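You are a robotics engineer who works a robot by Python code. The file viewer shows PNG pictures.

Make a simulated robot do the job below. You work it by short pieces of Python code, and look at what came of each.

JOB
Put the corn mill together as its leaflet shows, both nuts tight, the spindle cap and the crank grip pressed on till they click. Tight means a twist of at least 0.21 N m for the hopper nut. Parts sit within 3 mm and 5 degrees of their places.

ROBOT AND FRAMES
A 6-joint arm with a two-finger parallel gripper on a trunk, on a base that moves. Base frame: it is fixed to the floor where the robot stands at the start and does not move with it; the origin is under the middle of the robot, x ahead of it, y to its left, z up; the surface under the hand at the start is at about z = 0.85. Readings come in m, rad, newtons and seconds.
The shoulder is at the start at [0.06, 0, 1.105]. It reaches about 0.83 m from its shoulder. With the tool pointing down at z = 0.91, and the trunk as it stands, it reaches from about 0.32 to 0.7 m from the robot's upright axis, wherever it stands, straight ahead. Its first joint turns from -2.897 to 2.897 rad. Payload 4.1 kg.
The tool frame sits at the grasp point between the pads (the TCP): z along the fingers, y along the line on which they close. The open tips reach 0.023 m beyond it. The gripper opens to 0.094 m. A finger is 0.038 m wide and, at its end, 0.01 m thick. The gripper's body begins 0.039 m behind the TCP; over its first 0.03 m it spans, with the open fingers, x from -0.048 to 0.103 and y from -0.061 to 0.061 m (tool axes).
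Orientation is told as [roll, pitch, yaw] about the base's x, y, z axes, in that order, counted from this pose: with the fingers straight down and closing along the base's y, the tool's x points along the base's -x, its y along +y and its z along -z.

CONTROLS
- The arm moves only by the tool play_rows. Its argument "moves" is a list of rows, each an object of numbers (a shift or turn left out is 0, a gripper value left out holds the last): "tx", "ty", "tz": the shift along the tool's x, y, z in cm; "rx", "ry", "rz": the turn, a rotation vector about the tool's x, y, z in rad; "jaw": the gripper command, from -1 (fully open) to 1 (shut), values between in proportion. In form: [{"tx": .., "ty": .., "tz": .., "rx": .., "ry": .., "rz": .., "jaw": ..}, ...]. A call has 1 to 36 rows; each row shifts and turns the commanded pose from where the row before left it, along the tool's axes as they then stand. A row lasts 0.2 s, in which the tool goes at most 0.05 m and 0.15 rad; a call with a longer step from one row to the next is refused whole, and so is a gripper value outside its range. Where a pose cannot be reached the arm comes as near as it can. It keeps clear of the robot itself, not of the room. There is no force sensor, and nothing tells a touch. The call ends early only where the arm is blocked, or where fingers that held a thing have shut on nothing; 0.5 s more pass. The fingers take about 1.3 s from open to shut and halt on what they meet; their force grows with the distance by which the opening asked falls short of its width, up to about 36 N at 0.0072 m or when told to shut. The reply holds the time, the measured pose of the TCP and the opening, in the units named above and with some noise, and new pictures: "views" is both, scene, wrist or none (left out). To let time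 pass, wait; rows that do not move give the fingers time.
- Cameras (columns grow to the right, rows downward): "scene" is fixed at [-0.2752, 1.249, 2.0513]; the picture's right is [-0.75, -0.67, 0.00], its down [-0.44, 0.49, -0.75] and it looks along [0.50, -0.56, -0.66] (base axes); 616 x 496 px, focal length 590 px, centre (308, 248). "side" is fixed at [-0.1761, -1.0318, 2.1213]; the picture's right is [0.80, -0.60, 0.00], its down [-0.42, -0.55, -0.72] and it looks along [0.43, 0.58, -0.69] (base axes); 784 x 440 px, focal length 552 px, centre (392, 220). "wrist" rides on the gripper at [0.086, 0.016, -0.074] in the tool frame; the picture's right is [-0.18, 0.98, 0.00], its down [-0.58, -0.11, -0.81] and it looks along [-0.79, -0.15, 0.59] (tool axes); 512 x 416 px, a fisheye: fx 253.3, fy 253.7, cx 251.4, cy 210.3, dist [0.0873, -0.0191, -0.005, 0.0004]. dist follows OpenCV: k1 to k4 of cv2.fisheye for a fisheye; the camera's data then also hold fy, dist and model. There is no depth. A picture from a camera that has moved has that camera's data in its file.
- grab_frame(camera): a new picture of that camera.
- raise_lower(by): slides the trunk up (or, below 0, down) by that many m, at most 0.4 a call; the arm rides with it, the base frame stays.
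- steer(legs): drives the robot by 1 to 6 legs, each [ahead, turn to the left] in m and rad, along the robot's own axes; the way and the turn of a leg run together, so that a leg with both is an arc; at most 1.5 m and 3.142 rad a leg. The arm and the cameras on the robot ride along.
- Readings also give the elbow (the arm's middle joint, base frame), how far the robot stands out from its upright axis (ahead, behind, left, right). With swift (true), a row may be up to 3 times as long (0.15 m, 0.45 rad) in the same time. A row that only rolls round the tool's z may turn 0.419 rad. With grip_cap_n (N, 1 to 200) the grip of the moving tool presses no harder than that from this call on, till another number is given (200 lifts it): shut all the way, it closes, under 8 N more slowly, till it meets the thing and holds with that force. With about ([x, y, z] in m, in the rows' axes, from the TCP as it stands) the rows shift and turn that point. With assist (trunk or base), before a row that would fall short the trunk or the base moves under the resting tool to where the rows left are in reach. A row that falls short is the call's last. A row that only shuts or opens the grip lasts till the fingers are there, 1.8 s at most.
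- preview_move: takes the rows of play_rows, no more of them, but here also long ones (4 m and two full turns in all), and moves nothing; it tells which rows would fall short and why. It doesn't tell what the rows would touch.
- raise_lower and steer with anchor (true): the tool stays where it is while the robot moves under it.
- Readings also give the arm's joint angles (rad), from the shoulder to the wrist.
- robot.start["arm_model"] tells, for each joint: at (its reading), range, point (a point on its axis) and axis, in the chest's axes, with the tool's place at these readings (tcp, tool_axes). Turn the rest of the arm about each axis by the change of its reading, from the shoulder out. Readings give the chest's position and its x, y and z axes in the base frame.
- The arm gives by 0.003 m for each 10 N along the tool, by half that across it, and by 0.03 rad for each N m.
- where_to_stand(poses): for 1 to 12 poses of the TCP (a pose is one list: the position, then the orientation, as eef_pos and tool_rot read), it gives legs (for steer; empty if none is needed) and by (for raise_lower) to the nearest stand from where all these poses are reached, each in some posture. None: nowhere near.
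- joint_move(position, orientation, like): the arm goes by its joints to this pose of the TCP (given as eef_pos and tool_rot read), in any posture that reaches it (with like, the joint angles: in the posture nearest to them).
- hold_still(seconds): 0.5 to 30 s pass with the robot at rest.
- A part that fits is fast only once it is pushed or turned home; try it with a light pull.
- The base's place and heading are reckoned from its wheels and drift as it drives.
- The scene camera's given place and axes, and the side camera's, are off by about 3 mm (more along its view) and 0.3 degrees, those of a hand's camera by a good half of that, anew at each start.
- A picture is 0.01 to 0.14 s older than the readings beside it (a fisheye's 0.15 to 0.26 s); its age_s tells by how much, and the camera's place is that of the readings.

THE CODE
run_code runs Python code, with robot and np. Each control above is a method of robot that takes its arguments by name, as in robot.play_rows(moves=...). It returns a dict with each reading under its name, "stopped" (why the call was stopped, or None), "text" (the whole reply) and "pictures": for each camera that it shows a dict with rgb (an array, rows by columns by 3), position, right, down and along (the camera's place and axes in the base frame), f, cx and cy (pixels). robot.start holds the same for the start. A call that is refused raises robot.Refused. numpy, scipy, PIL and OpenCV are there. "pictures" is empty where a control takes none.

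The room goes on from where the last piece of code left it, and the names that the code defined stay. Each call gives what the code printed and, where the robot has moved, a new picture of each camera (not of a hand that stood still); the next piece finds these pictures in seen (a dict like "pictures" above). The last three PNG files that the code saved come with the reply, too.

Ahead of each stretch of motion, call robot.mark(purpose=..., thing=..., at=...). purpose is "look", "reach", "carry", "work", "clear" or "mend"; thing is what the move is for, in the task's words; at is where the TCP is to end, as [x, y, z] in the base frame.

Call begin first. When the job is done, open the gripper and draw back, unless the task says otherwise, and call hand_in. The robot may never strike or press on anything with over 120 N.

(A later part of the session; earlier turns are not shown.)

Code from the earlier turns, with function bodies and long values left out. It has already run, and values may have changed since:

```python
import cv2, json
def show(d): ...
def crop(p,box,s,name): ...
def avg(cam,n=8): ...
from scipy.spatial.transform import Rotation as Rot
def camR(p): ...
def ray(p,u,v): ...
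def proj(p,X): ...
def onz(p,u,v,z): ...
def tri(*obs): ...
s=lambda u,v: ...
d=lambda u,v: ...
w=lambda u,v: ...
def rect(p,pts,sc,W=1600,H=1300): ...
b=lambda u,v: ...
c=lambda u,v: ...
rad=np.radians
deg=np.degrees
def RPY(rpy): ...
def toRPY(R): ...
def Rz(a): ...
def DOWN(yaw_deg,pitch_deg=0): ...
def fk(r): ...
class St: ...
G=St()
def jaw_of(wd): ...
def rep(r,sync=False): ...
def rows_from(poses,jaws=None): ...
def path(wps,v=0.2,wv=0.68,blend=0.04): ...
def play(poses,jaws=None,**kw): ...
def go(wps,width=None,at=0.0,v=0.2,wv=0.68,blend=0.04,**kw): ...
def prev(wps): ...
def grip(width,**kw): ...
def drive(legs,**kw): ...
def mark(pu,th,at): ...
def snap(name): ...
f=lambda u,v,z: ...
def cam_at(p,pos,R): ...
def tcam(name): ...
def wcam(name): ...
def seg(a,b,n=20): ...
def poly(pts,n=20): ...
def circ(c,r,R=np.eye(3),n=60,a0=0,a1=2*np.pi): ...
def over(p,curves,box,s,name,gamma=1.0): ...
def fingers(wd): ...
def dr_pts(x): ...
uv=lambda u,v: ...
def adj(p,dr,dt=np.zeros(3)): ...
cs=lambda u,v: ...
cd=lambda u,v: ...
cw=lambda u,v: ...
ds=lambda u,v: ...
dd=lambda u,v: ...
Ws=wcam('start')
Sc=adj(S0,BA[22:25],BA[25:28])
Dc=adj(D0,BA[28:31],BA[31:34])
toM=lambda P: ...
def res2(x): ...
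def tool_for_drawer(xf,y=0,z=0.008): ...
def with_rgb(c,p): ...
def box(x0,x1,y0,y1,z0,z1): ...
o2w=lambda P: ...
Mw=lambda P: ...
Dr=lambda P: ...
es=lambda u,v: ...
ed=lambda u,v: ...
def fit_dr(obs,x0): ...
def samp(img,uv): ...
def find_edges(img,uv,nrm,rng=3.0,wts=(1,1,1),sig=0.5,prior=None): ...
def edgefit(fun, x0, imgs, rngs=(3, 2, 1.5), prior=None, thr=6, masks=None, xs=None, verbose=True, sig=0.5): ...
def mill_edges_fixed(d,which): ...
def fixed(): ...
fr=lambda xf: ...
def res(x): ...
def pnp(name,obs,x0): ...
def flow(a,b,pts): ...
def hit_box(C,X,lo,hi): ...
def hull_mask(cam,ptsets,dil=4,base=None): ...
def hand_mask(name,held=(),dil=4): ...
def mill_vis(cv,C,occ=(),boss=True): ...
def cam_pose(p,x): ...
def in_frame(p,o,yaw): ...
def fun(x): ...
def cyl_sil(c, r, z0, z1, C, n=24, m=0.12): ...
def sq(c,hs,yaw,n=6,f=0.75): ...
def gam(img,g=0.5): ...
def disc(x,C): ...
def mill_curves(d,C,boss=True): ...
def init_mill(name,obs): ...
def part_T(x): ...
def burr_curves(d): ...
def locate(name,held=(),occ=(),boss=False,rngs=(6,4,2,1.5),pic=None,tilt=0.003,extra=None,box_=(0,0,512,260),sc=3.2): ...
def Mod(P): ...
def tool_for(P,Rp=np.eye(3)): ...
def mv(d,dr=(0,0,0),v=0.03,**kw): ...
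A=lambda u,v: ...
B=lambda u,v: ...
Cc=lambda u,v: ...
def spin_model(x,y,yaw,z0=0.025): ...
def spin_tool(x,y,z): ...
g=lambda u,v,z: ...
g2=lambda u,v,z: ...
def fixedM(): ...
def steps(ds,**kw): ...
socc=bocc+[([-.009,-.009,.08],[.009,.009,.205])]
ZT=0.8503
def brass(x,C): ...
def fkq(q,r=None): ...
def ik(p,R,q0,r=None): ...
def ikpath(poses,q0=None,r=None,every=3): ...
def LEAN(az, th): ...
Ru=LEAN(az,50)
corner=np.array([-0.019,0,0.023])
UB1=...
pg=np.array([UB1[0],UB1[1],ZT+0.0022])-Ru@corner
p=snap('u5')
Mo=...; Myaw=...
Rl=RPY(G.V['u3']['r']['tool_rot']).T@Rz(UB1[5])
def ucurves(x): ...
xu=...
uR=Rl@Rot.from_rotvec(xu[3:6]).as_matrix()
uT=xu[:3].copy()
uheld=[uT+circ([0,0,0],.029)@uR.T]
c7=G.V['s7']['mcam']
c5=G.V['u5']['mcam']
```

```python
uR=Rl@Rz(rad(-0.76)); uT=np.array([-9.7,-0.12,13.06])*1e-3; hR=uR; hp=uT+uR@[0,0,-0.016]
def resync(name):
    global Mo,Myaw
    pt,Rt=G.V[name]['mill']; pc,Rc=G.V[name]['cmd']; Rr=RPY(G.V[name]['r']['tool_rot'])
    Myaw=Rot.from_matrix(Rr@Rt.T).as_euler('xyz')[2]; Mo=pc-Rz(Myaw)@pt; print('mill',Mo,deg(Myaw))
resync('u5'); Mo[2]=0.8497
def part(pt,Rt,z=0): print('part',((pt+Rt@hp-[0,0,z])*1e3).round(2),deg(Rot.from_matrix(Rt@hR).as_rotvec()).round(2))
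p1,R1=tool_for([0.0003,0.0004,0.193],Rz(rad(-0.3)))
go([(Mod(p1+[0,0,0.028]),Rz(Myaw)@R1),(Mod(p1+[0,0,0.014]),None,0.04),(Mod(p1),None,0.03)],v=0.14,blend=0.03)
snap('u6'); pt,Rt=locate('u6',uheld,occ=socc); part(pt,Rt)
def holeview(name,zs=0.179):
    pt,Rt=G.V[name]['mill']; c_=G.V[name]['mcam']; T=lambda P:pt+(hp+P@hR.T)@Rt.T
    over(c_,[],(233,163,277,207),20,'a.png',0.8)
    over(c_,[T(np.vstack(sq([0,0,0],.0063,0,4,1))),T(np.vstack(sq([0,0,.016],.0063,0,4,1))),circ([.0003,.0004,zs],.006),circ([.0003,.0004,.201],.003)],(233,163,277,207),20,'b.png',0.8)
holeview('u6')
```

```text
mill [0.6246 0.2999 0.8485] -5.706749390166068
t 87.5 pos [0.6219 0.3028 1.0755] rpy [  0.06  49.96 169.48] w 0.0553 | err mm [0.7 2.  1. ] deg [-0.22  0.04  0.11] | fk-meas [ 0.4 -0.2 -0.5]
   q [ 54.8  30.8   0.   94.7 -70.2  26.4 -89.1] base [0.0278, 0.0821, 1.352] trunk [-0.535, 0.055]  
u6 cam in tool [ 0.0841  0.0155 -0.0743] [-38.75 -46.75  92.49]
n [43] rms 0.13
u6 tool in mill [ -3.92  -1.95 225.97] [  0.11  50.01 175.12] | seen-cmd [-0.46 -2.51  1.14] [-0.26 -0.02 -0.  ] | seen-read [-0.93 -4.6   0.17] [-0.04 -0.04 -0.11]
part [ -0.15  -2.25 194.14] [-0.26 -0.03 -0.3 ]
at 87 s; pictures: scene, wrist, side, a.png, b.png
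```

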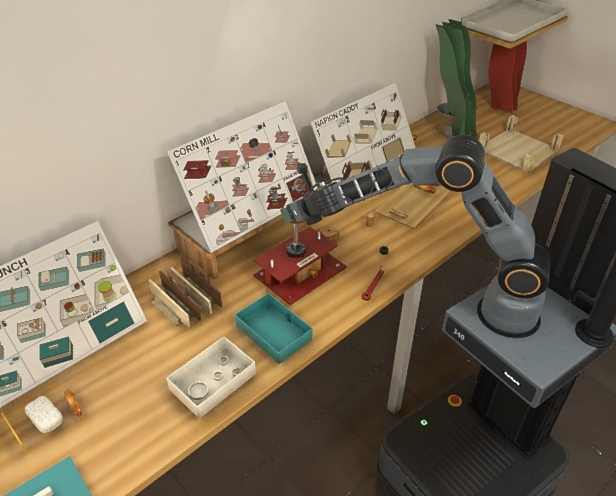

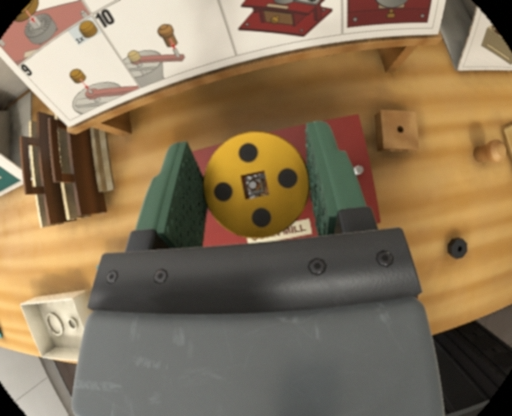

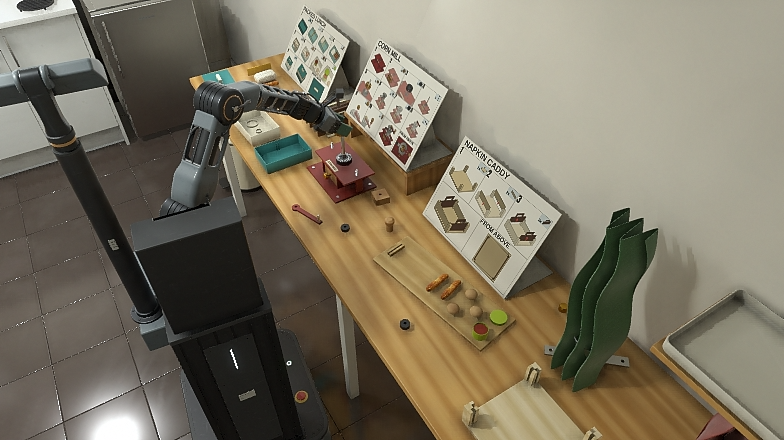

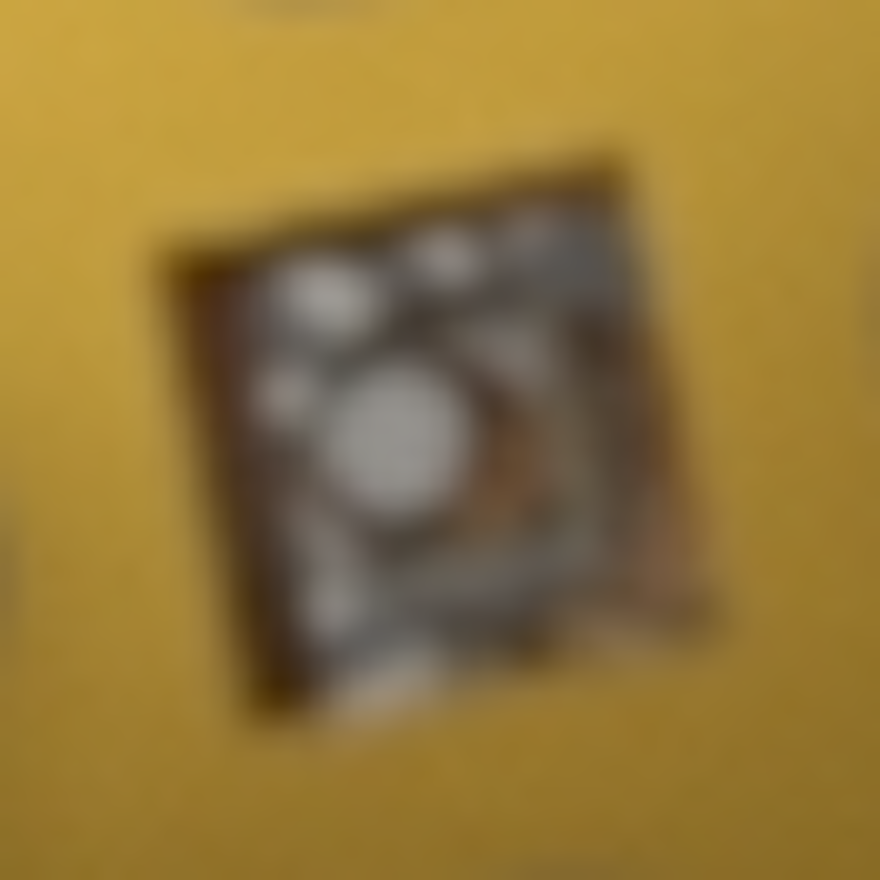

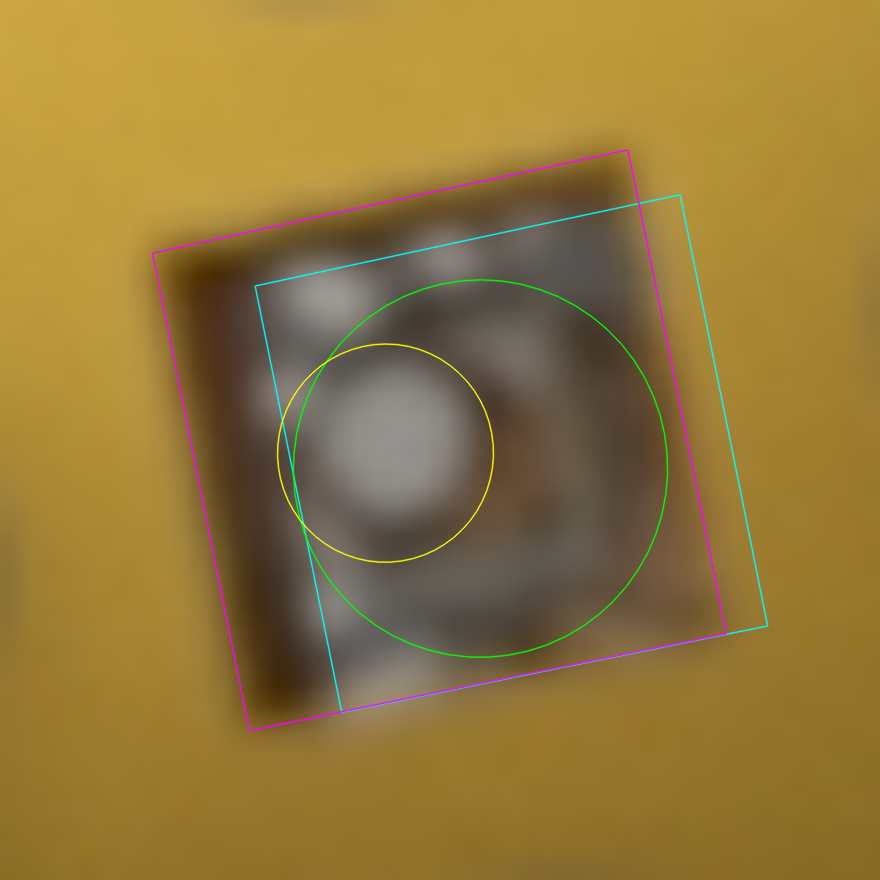

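```python
def in_part(name,u,v,z):
    o_,d_=ray(tcam(name),u,v); o_=hR.T@(o_-hp); d_=hR.T@d_; return (o_+d_*(z-o_[2])/d_[2])*1e3
e=in_part('u6',233+395/20,163+440/20,0.007); print(e)
steps([[e[0]*.6,e[1]*.6,-1],[e[0],e[1],-3],[e[0],e[1],-7],[e[0],e[1],-10.5],[e[0],e[1],-12]])
snap('u7'); pt,Rt=locate('u7',uheld,occ=socc); part(pt,Rt); holeview('u7')
```

```text
[0.731  2.2627 7.    ]
t 88.9 pos [0.6231 0.3047 1.0621] rpy [ -0.06  49.79 169.37] w 0.0553 | err mm [ 0.9  1.8 -0.4] deg [-0.11  0.2   0.08] | fk-meas [ 1.1 -1.1  0.8]
   q [ 54.7  32.3   0.   94.6 -72.8  26.1 -86. ] base [0.0278, 0.0821, 1.352] trunk [-0.535, 0.055]  
u7 cam in tool [ 0.0852  0.0138 -0.0758] [-38.76 -46.55  92.47]
n [51] rms 0.13
u7 tool in mill [ -2.45   0.3  214.03] [  0.05  49.91 174.99] | seen-cmd [ 0.27 -2.51  1.21] [-0.21  0.07 -0.07] | seen-read [-0.46 -4.35  1.63] [-0.08 -0.11 -0.16]
part [  1.26   0.03 182.2 ] [-0.21  0.07 -0.37]
at 89 s; pictures: scene, wrist, side, a.png, b.png
```

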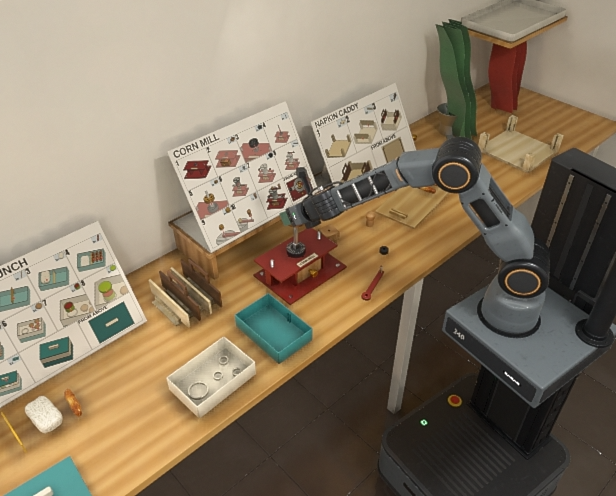

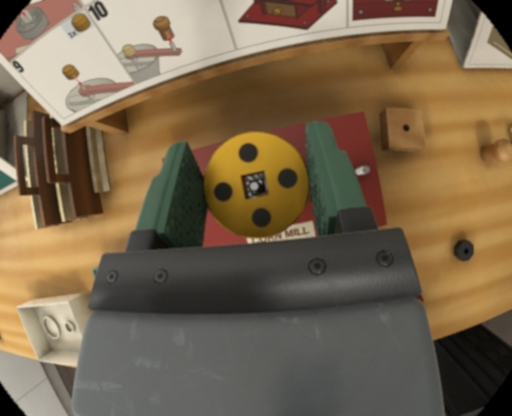

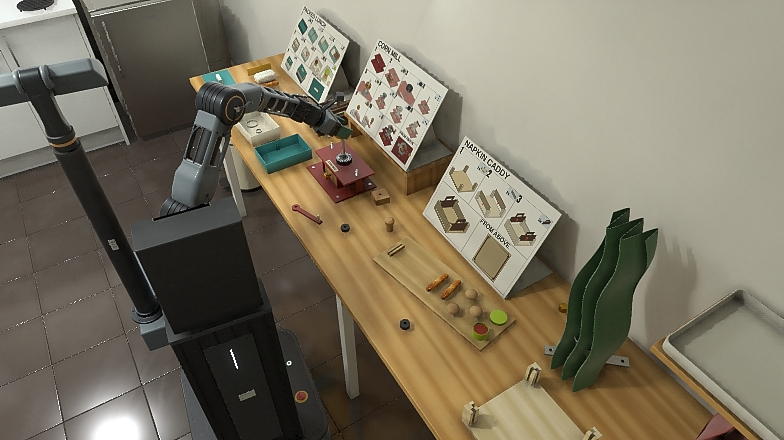

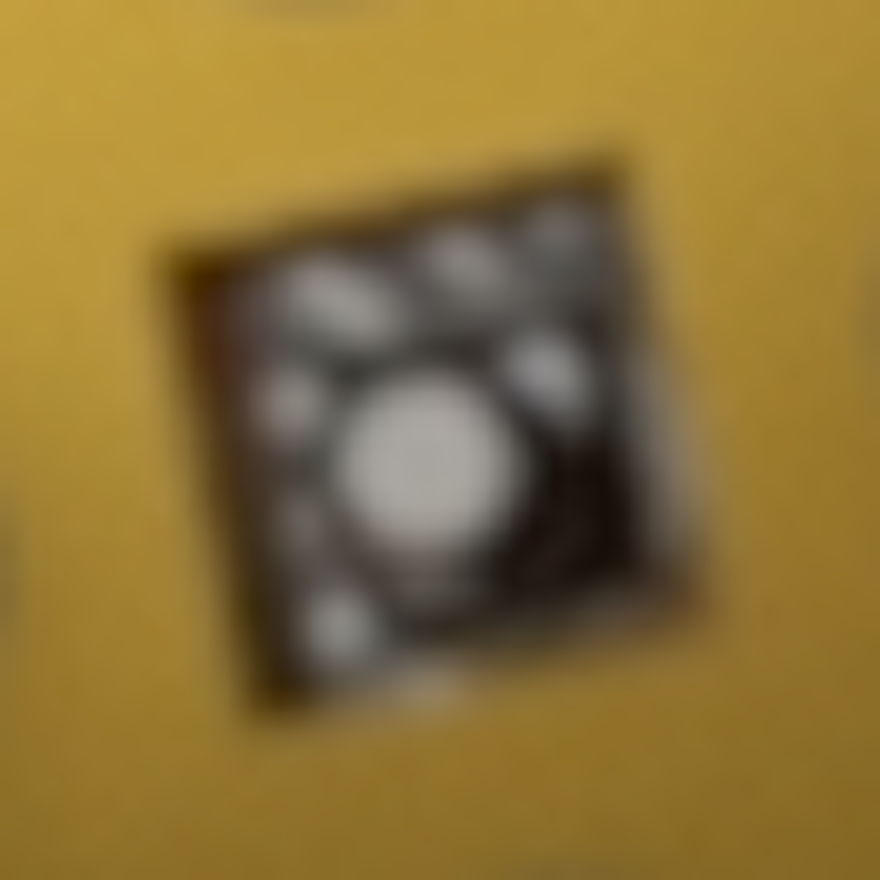

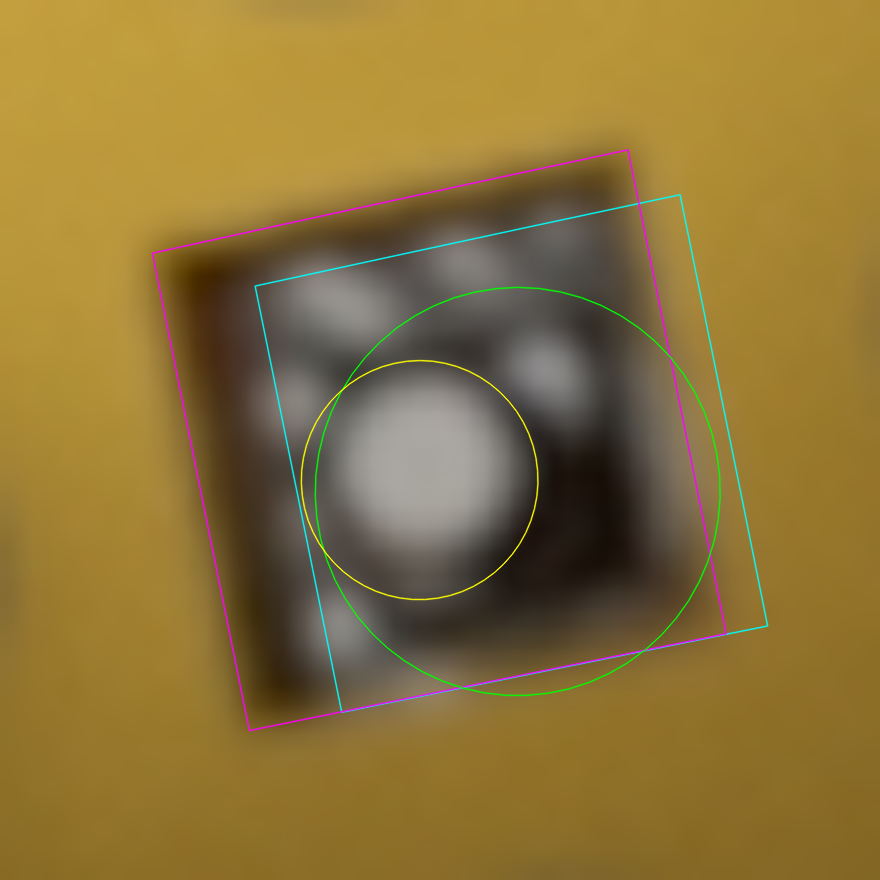

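```python
e=in_part('u7',233+426/20,163+462/20,0.019); print(e)
steps([[e[0],e[1],-1],[e[0],e[1],-2.5],[e[0],e[1],-4],[e[0],e[1],-5.5],[e[0],e[1],-7]])
snap('u8'); pt,Rt=locate('u8',uheld,occ=socc); part(pt,Rt); holeview('u8'); print(flow('u6','u8',[(248,152),(288,178),(262,217),(223,191)]))
```

```text
[-0.59    0.0136 19.    ]
t 90.1 pos [0.623  0.3048 1.0551] rpy [  0.06  49.96 169.19] w 0.0553 | err mm [ 1.4  1.8 -0.4] deg [-0.22  0.04 -0.18] | fk-meas [ 0.5 -0.4  2.1]
   q [ 54.6  32.8   0.   95.  -74.7  25.9 -84. ] base [0.0278, 0.0821, 1.352] trunk [-0.535, 0.055]  
u8 cam in tool [ 0.0866  0.0142 -0.076 ] [-38.73 -46.83  92.1 ]
n [54] rms 0.11
u8 tool in mill [ -3.63   0.64 208.29] [  0.16  50.08 175.13] | seen-cmd [-0.31 -2.19  2.47] [-0.3  -0.09 -0.03] | seen-read [-1.53 -4.1   2.89] [-0.08 -0.11  0.14]
part [  0.18   0.32 176.47] [-0.3  -0.09 -0.33]
[[ 0.0159 -0.0257]
 [ 0.0278  0.0015]
 [ 0.0477 -0.0581]
 [ 0.0551  0.0175]]
at 90 s; pictures: scene, wrist, side, a.png, b.png
```

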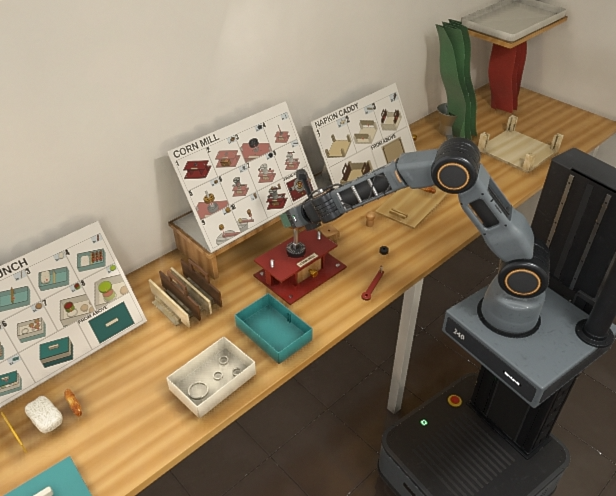

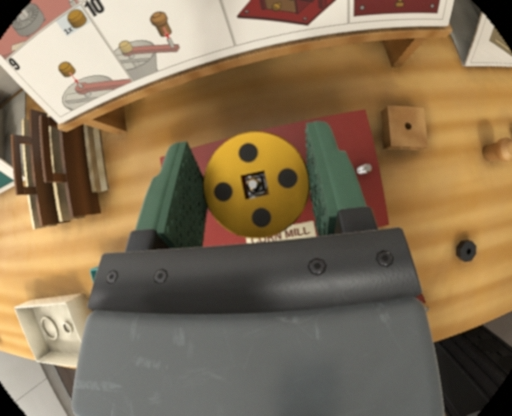

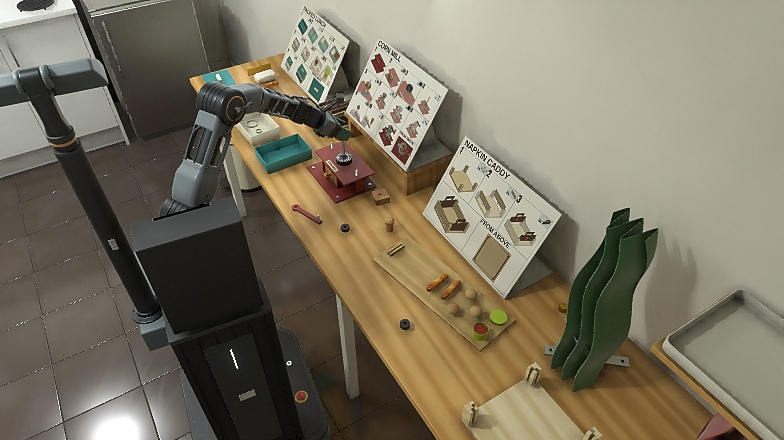

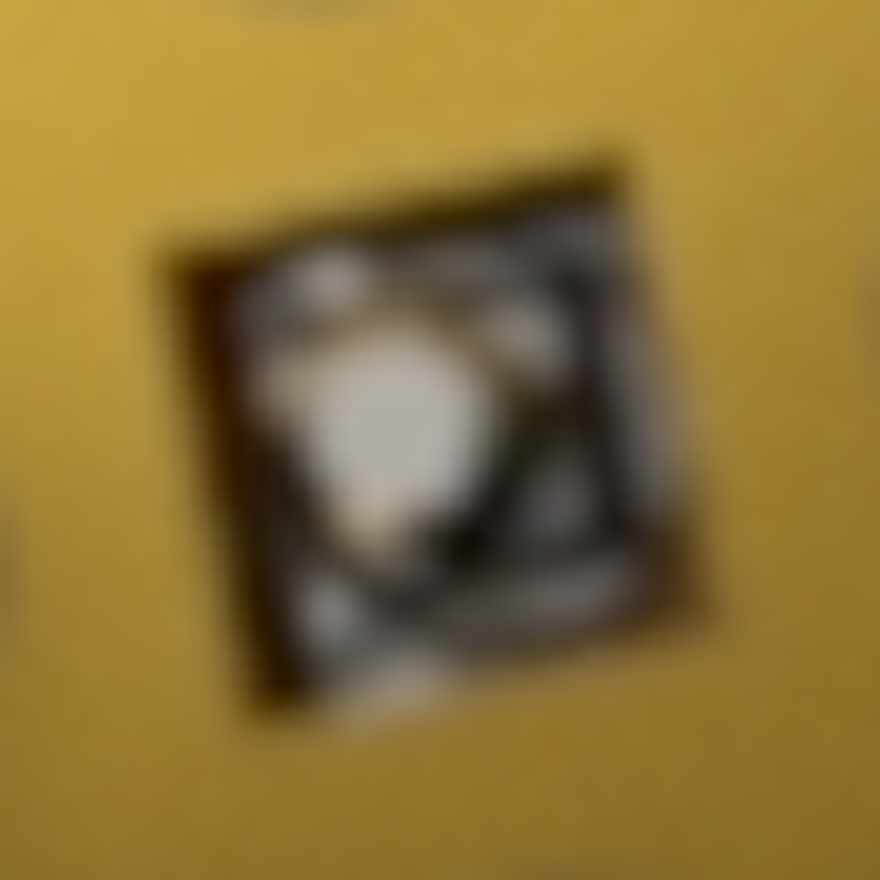

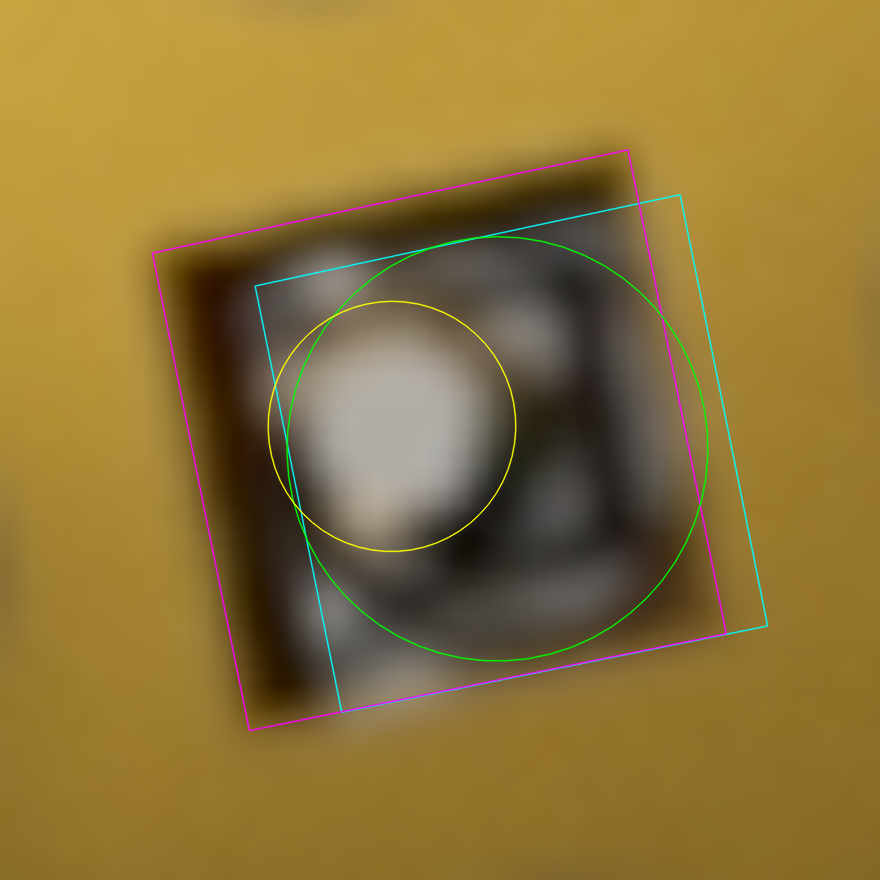

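```python
mv([0.1,0,-7],v=0.02)
snap('u9'); pt,Rt=locate('u9',uheld,occ=socc); part(pt,Rt); fl=flow('u6','u9',[(248,152),(288,178),(262,217),(223,191)]); print(fl)
z=(pt+Rt@hp)[2]
if z<0.1715 and np.abs(fl).max()<0.5:
    mv([0,0,-62],v=0.05)
    snap('u10'); pt,Rt=locate('u10',uheld,occ=socc,pic='a.png'); part(pt,Rt); print(flow('u6','u10',[(248,152),(288,178),(262,217)]))
    S_,D_=fixedM(); crop(S_,(265,195,335,275),12,'b.png')
```

```text
t 91.2 pos [0.6221 0.3055 1.0481] rpy [  0.06  49.96 169.31] w 0.0553 | err mm [ 0.4  2.5 -0.4] deg [-0.22  0.04 -0.06] | fk-meas [ 1.6 -2.2  0.6]
   q [ 54.7  33.6   0.   95.3 -76.7  25.6 -81.7] base [0.0278, 0.0821, 1.352] trunk [-0.535, 0.055]  
u9 cam in tool [ 0.0858  0.0163 -0.0742] [-38.79 -46.91  92.25]
n [51] rms 0.11
u9 tool in mill [ -3.38   0.28 200.34] [  0.11  50.02 175.06] | seen-cmd [-0.16 -2.55  1.52] [-0.26 -0.03 -0.05] | seen-read [-0.32 -5.07  1.94] [-0.04 -0.05  0.01]
part [  0.4   -0.02 168.52] [-0.26 -0.03 -0.35]
[[-0.0016 -0.0214]
 [ 0.0135  0.0023]
 [ 0.0896 -0.1008]
 [ 0.0775 -0.0073]]
t 93.4 pos [0.6234 0.3058 0.9866] rpy [  0.06  49.96 169.19] w 0.0553 | err mm [1.7 2.8 0.1] deg [-0.22  0.04 -0.18] | fk-meas [ 0.  -1.3 -1.9]
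   q [ 54.6  40.6   0.   96.  -92.9  24.9 -63.8] base [0.0278, 0.0821, 1.352] trunk [-0.535, 0.055]  
u10 cam in tool [ 0.0851  0.0167 -0.0739] [-38.71 -46.8   92.17]
n [97] rms 0.15
u10 tool in mill [ -3.31   0.53 137.25] [  0.14  50.06 175.09] | seen-cmd [-0.09 -2.3   0.42] [-0.28 -0.08 -0.05] | seen-read [-1.51 -5.25  0.35] [-0.06 -0.09  0.13]
part [  0.49   0.22 105.43] [-0.28 -0.08 -0.35]
[[-0.0031  0.048 ]
 [ 0.0483  0.1623]
 [ 0.1801 -0.4074]]
at 93 s; pictures: scene, wrist, side, a.png, b.png
```

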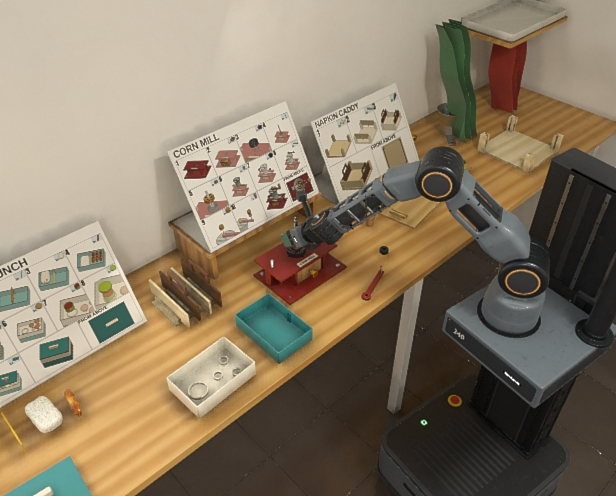

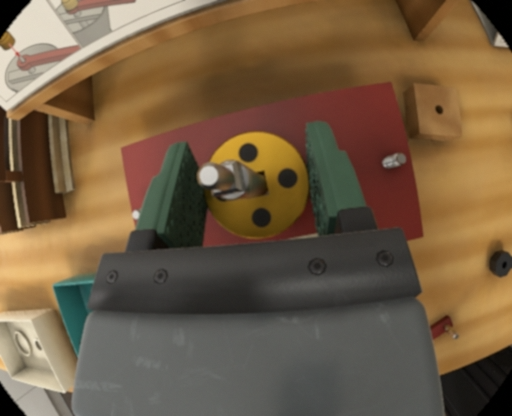

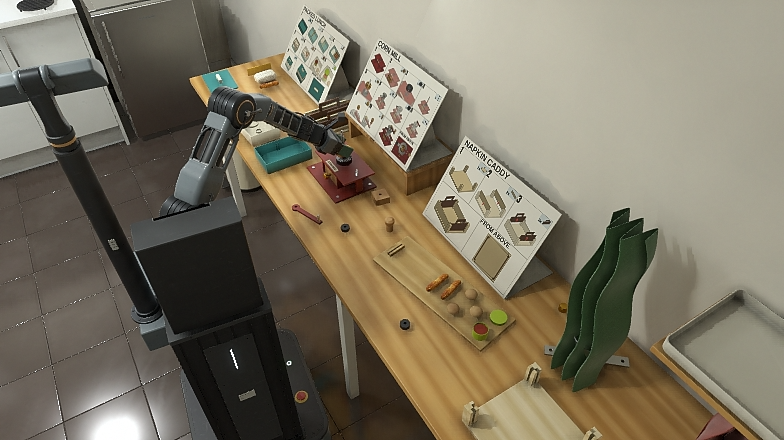

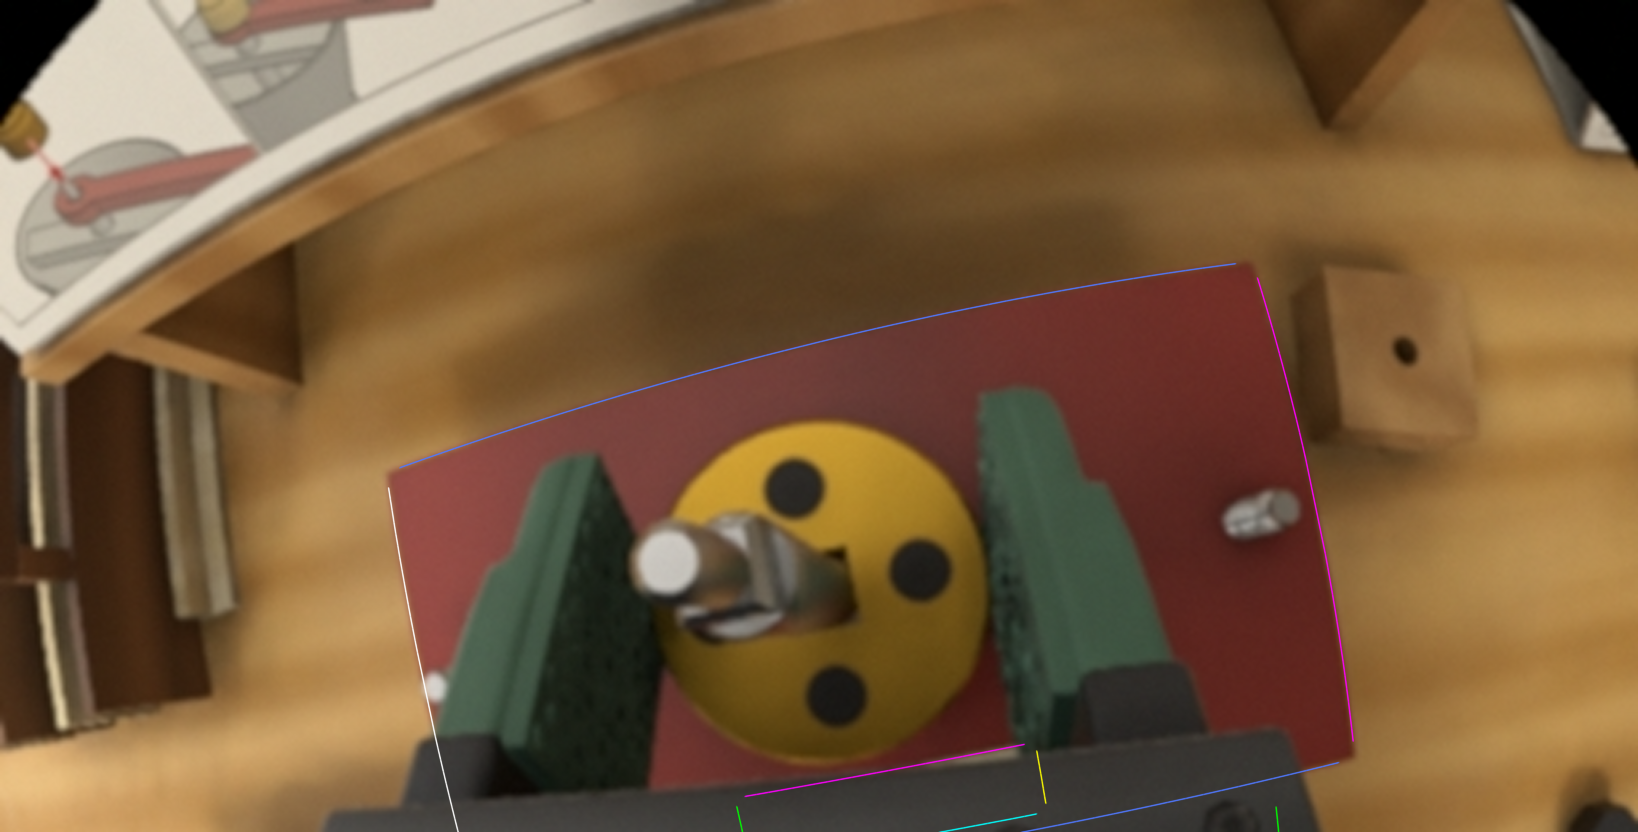

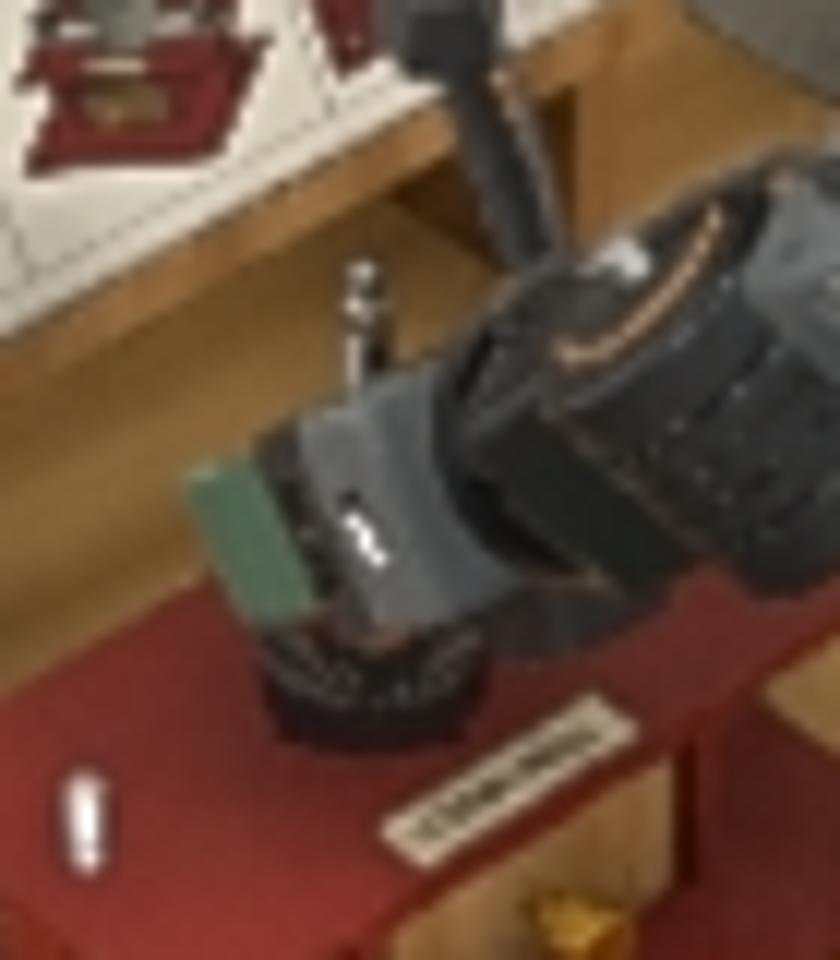

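```python
c_=G.V['u10']['mcam']
t=onz(c_,667/3.2,563/3.2,0.201); print(t*1e3)
over(c_,[],(190,150,280,210),16,'a.png',0.8)
over(c_,[np.vstack(sq([t[0],t[1],.188],.0041,0,4,1)),np.vstack(sq([t[0],t[1],.179],.0041,0,4,1)),circ([t[0],t[1],.179],.006),circ(t,.003)],(190,150,280,210),16,'b.png',0.8)
```

```text
[  0.2201  -0.2426 201.    ]
at 93 s; pictures: a.png, b.png
```

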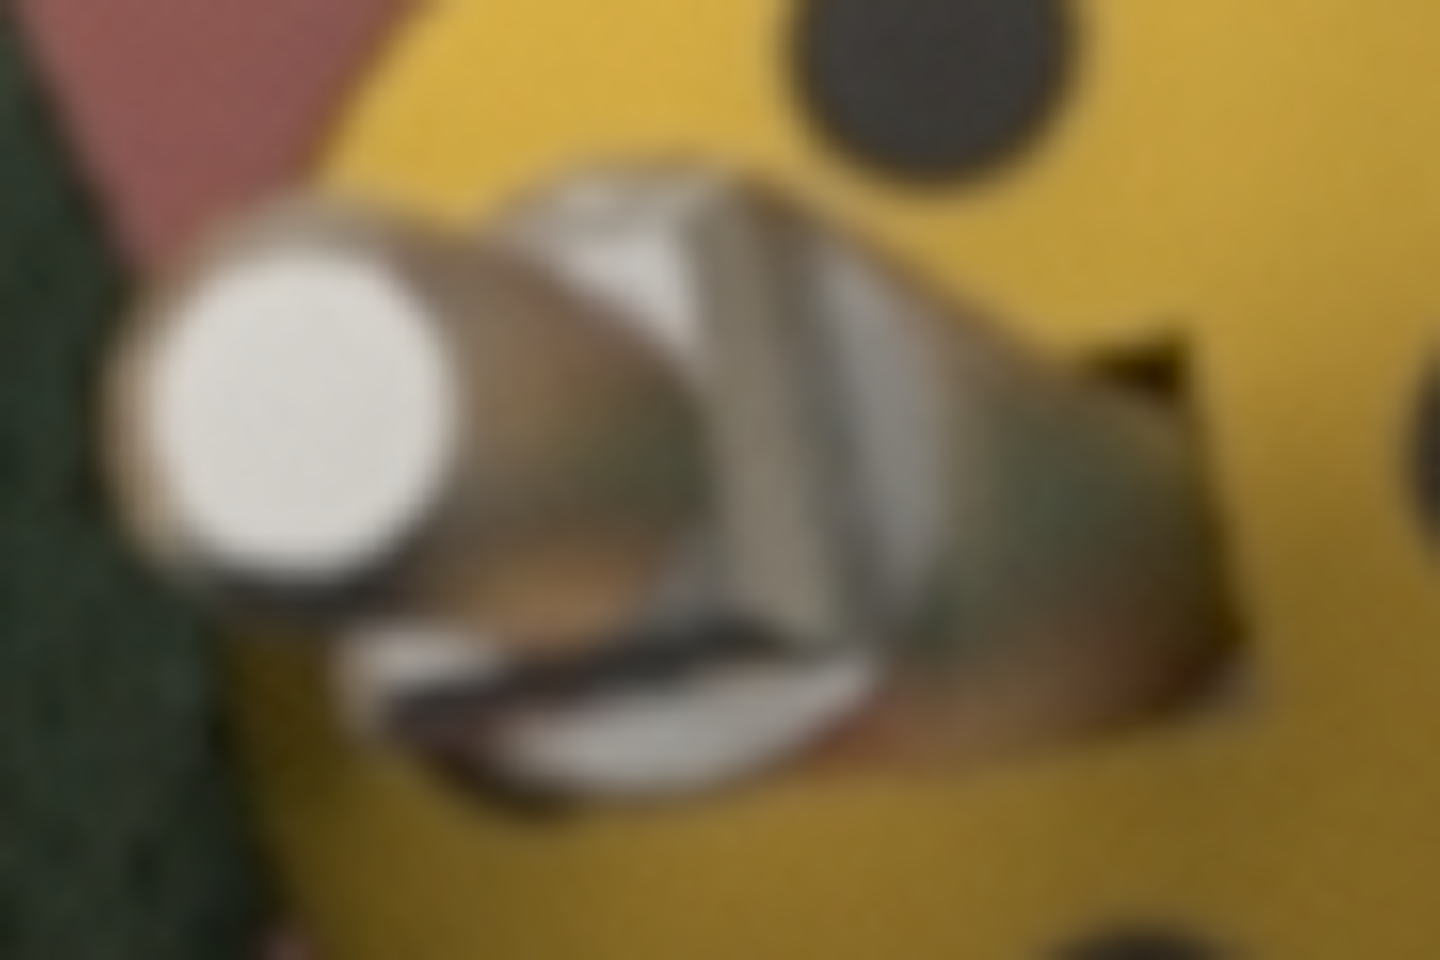

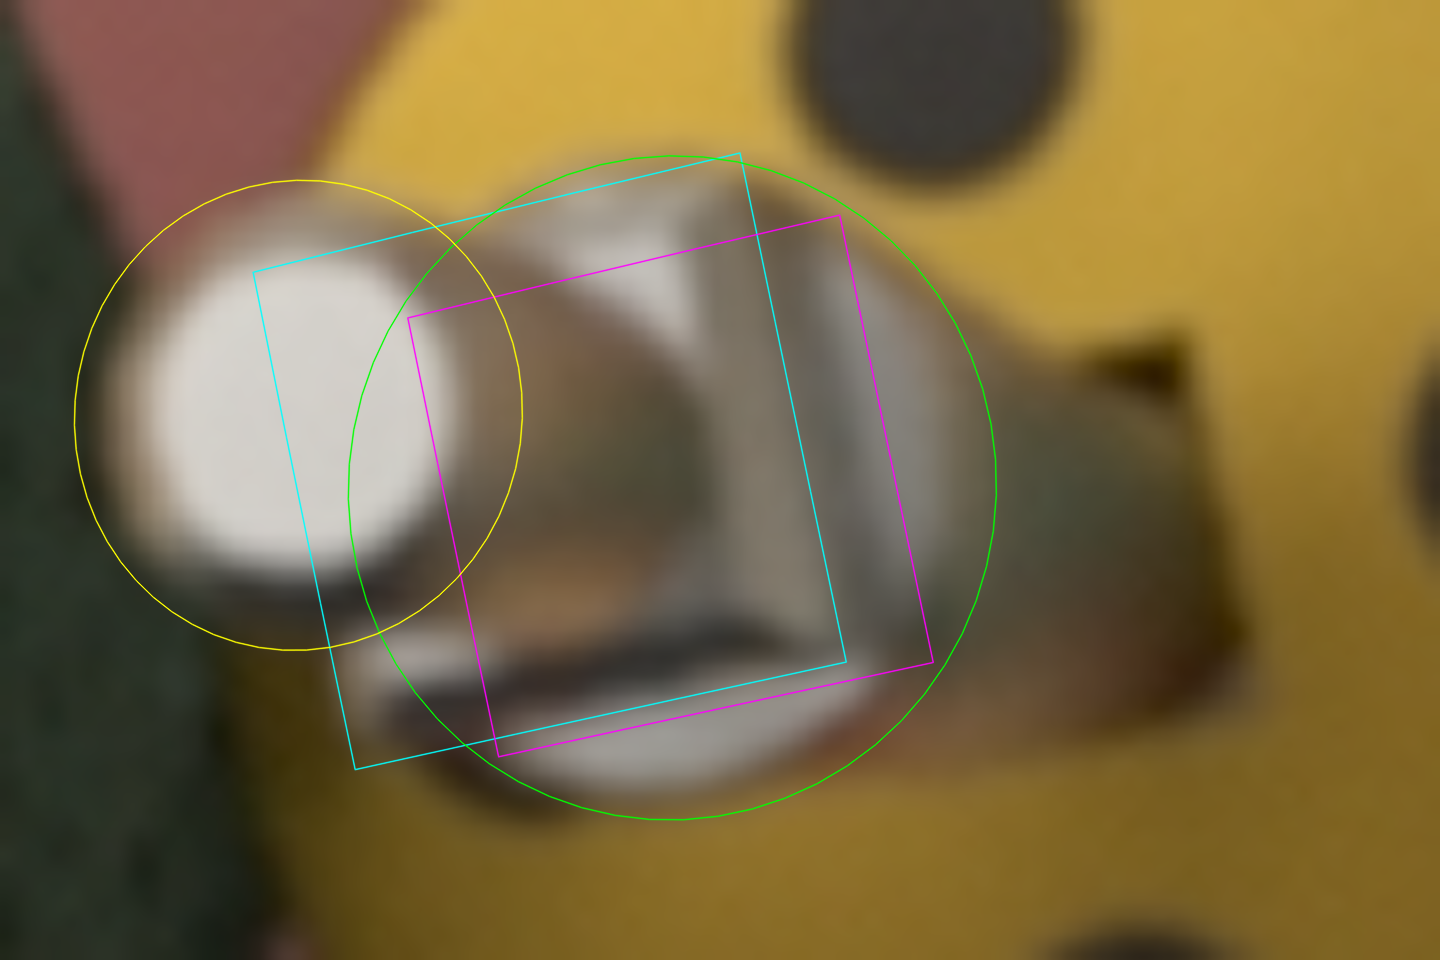

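```python
mv([-0.1,-0.1,-8],v=0.012)
snap('u11'); pt,Rt=locate('u11',uheld,occ=socc); part(pt,Rt); fl=flow('u10','u11',[(248,152),(288,178),(262,217)]); print(fl)
z=(pt+Rt@hp)[2]
if z<0.099 and np.abs(fl).max()<0.6:
    mv([0,0,-(z-0.0835)*1e3-1],v=0.02)
    snap('u12'); pt,Rt=locate('u12',uheld,occ=socc); part(pt,Rt); print(flow('u10','u12',[(248,152),(288,178),(262,217)]))
```

```text
t 94.7 pos [0.6215 0.3058 0.9787] rpy [  0.06  49.96 169.31] w 0.0553 | err mm [-0.1  2.9  0.2] deg [-0.22  0.04 -0.06] | fk-meas [ 1.4 -1.4 -0.2]
   q [ 54.6  41.3   0.   96.2 -95.1  25.  -61.4] base [0.0278, 0.0821, 1.352] trunk [-0.535, 0.055]  
u11 cam in tool [ 0.086   0.0136 -0.0737] [-38.8  -46.9   92.12]
n [77] rms 0.16
u11 tool in mill [ -2.9    0.92 129.54] [  0.19  49.94 175.12] | seen-cmd [ 0.42 -1.81  0.72] [-0.3   0.04 -0.05] | seen-read [ 0.79 -4.67  0.54] [-0.08  0.02  0.01]
part [ 0.83  0.59 97.72] [-0.3   0.04 -0.35]
[[ 0.0095 -0.0095]
 [ 0.0141  0.0131]
 [ 0.0285  0.032 ]]
t 96.0 pos [0.6234 0.3054 0.9669] rpy [ -0.29  50.13 168.97] w 0.0553 | err mm [1.8 2.5 3.6] deg [-0.03 -0.17 -0.14] | fk-meas [ 0.3 -0.8  0.5]
   q [ 54.6  42.9   0.   95.8 -97.9  25.1 -58.2] base [0.0278, 0.0821, 1.352] trunk [-0.535, 0.055]  
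u12 cam in tool [ 0.086   0.016  -0.0746] [-38.91 -46.72  92.24]
n [60] rms 0.2
u12 tool in mill [ -3.31   0.64 118.03] [ -0.24  50.17 174.86] | seen-cmd [ 0.01 -2.09  4.41] [-0.05 -0.2   0.01] | seen-read [-1.55 -4.75  0.83] [-0.04 -0.03  0.15]
part [ 0.56  0.45 86.21] [-0.05 -0.2  -0.29]
[[ 0.0299 -0.0677]
 [ 0.1217 -0.0748]
 [ 0.096  -0.0878]]
at 96 s; pictures: scene, wrist, side
```

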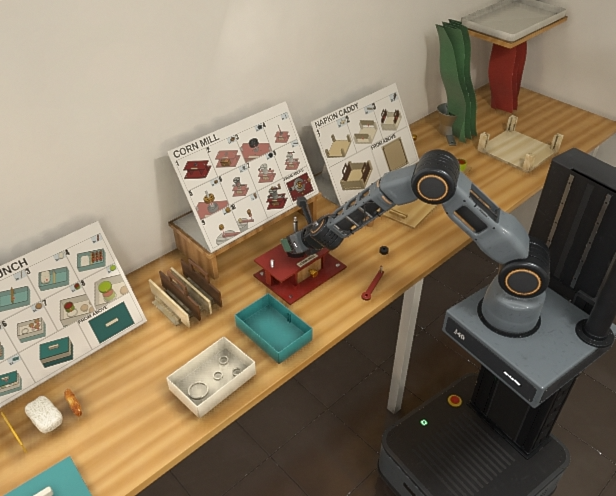

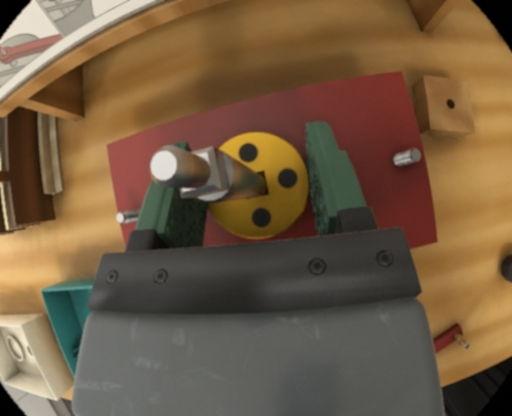

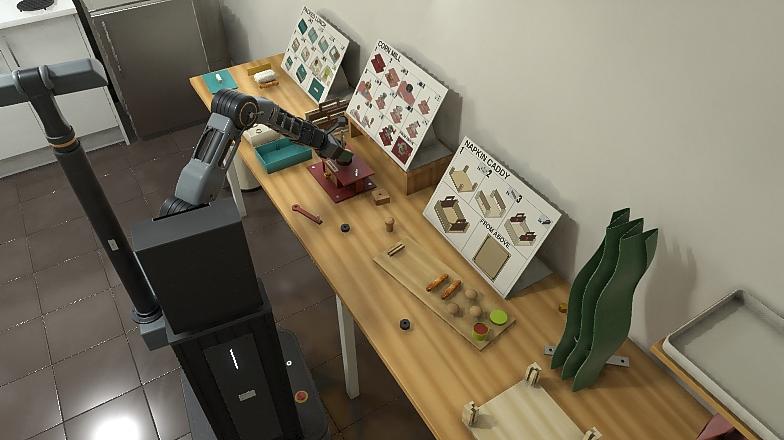

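```python
def rectview(p,u,v,fov=25,n=700,up=(0,0,1)):
    o_,d_=ray(p,u,v); r_=np.cross(d_,up); r_/=np.linalg.norm(r_); dn=np.cross(d_,r_); t=np.tan(rad(fov/2))
    X,Y=np.meshgrid(np.linspace(-t,t,n),np.linspace(-t,t,n)); uv=proj(p,o_+d_+X[...,None]*r_+Y[...,None]*dn)
    return cv2.remap(p['rgb'].astype(np.float32),np.float32(uv[...,0]-.5),np.float32(uv[...,1]-.5),cv2.INTER_CUBIC)
im=np.hstack([rectview(wcam('s1'),468,305,30,560),rectview(wcam('u10'),32,60,26,560),rectview(wcam('u8'),145,50,22,560)]); crop(im,(0,0,1680,560),1,'a.png')
hs=lambda u,v:(Sc,405+u/11,80+v/11); hd=lambda u,v:(Dc,520+u/6,190+v/6)
e1=onz(*hd(182,959),0.858); e2=onz(*hd(615,1026),0.858); print('holes',e1,e2,np.linalg.norm(e1-e2),(e1+e2)/2,deg(np.arctan2(*(e2-e1)[[1,0]])),tri(hs(518,688),hd(182,959)))
print('cap',tri(hs(103,625),hd(260,703)))
Hc=(e1+e2)/2; Hc[2]=0.853
cur=[circ(Hc+[0,0,.1],.055),circ(Hc+[0,0,.045],.036),circ(Hc,.036)]
over(with_rgb(Sc,seen['scene']),cur,(420,85,480,155),15,'b.png',0.8); over(Ws,cur,(20,170,90,265),11,'c.png',0.8)
print('caddy posts',tri((Sc,1160/2.4,322/2.4),(Dc,1172/2.2,803/2.2)),[onz(Dc,u/2.2,v/2.2,0.92) for u,v in [(1035,890),(1303,947)]])
print('shelf',tri((Sc,1107/2.4,60/2.4),(Dc,1432/2.2,762/2.2)),tri((Sc,1110/2.4,42/2.4),(Dc,1620/2.2,640/2.2)),tri((Sc,1226/2.4,108/2.4),(Dc,1432/2.2,762/2.2)))
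```

```text
holes [ 0.6469 -0.63    0.858 ] [ 0.7708 -0.7656  0.858 ] 0.1836802714058603 [ 0.7088 -0.6978  0.858 ] -47.59055857164398 (array([ 0.656 , -0.6265,  0.8489]), array([0.0027, 0.0027]))
cap (array([ 0.7875, -0.5561,  0.8551]), array([0.0015, 0.0015]))
caddy posts (array([ 0.5458, -0.6509,  0.9165]), array([0.0043, 0.0043])) [array([ 0.3455, -0.6377,  0.92  ]), array([ 0.521 , -0.8478,  0.92  ])]
shelf (array([ 0.7297, -0.8211,  1.1671]), array([0.0911, 0.0911])) (array([ 0.8316, -0.8811,  1.2223]), array([0.0056, 0.0056])) (array([ 0.6009, -0.8479,  1.1864]), array([0.0034, 0.0034]))
at 96 s; pictures: a.png, b.png, c.png
```

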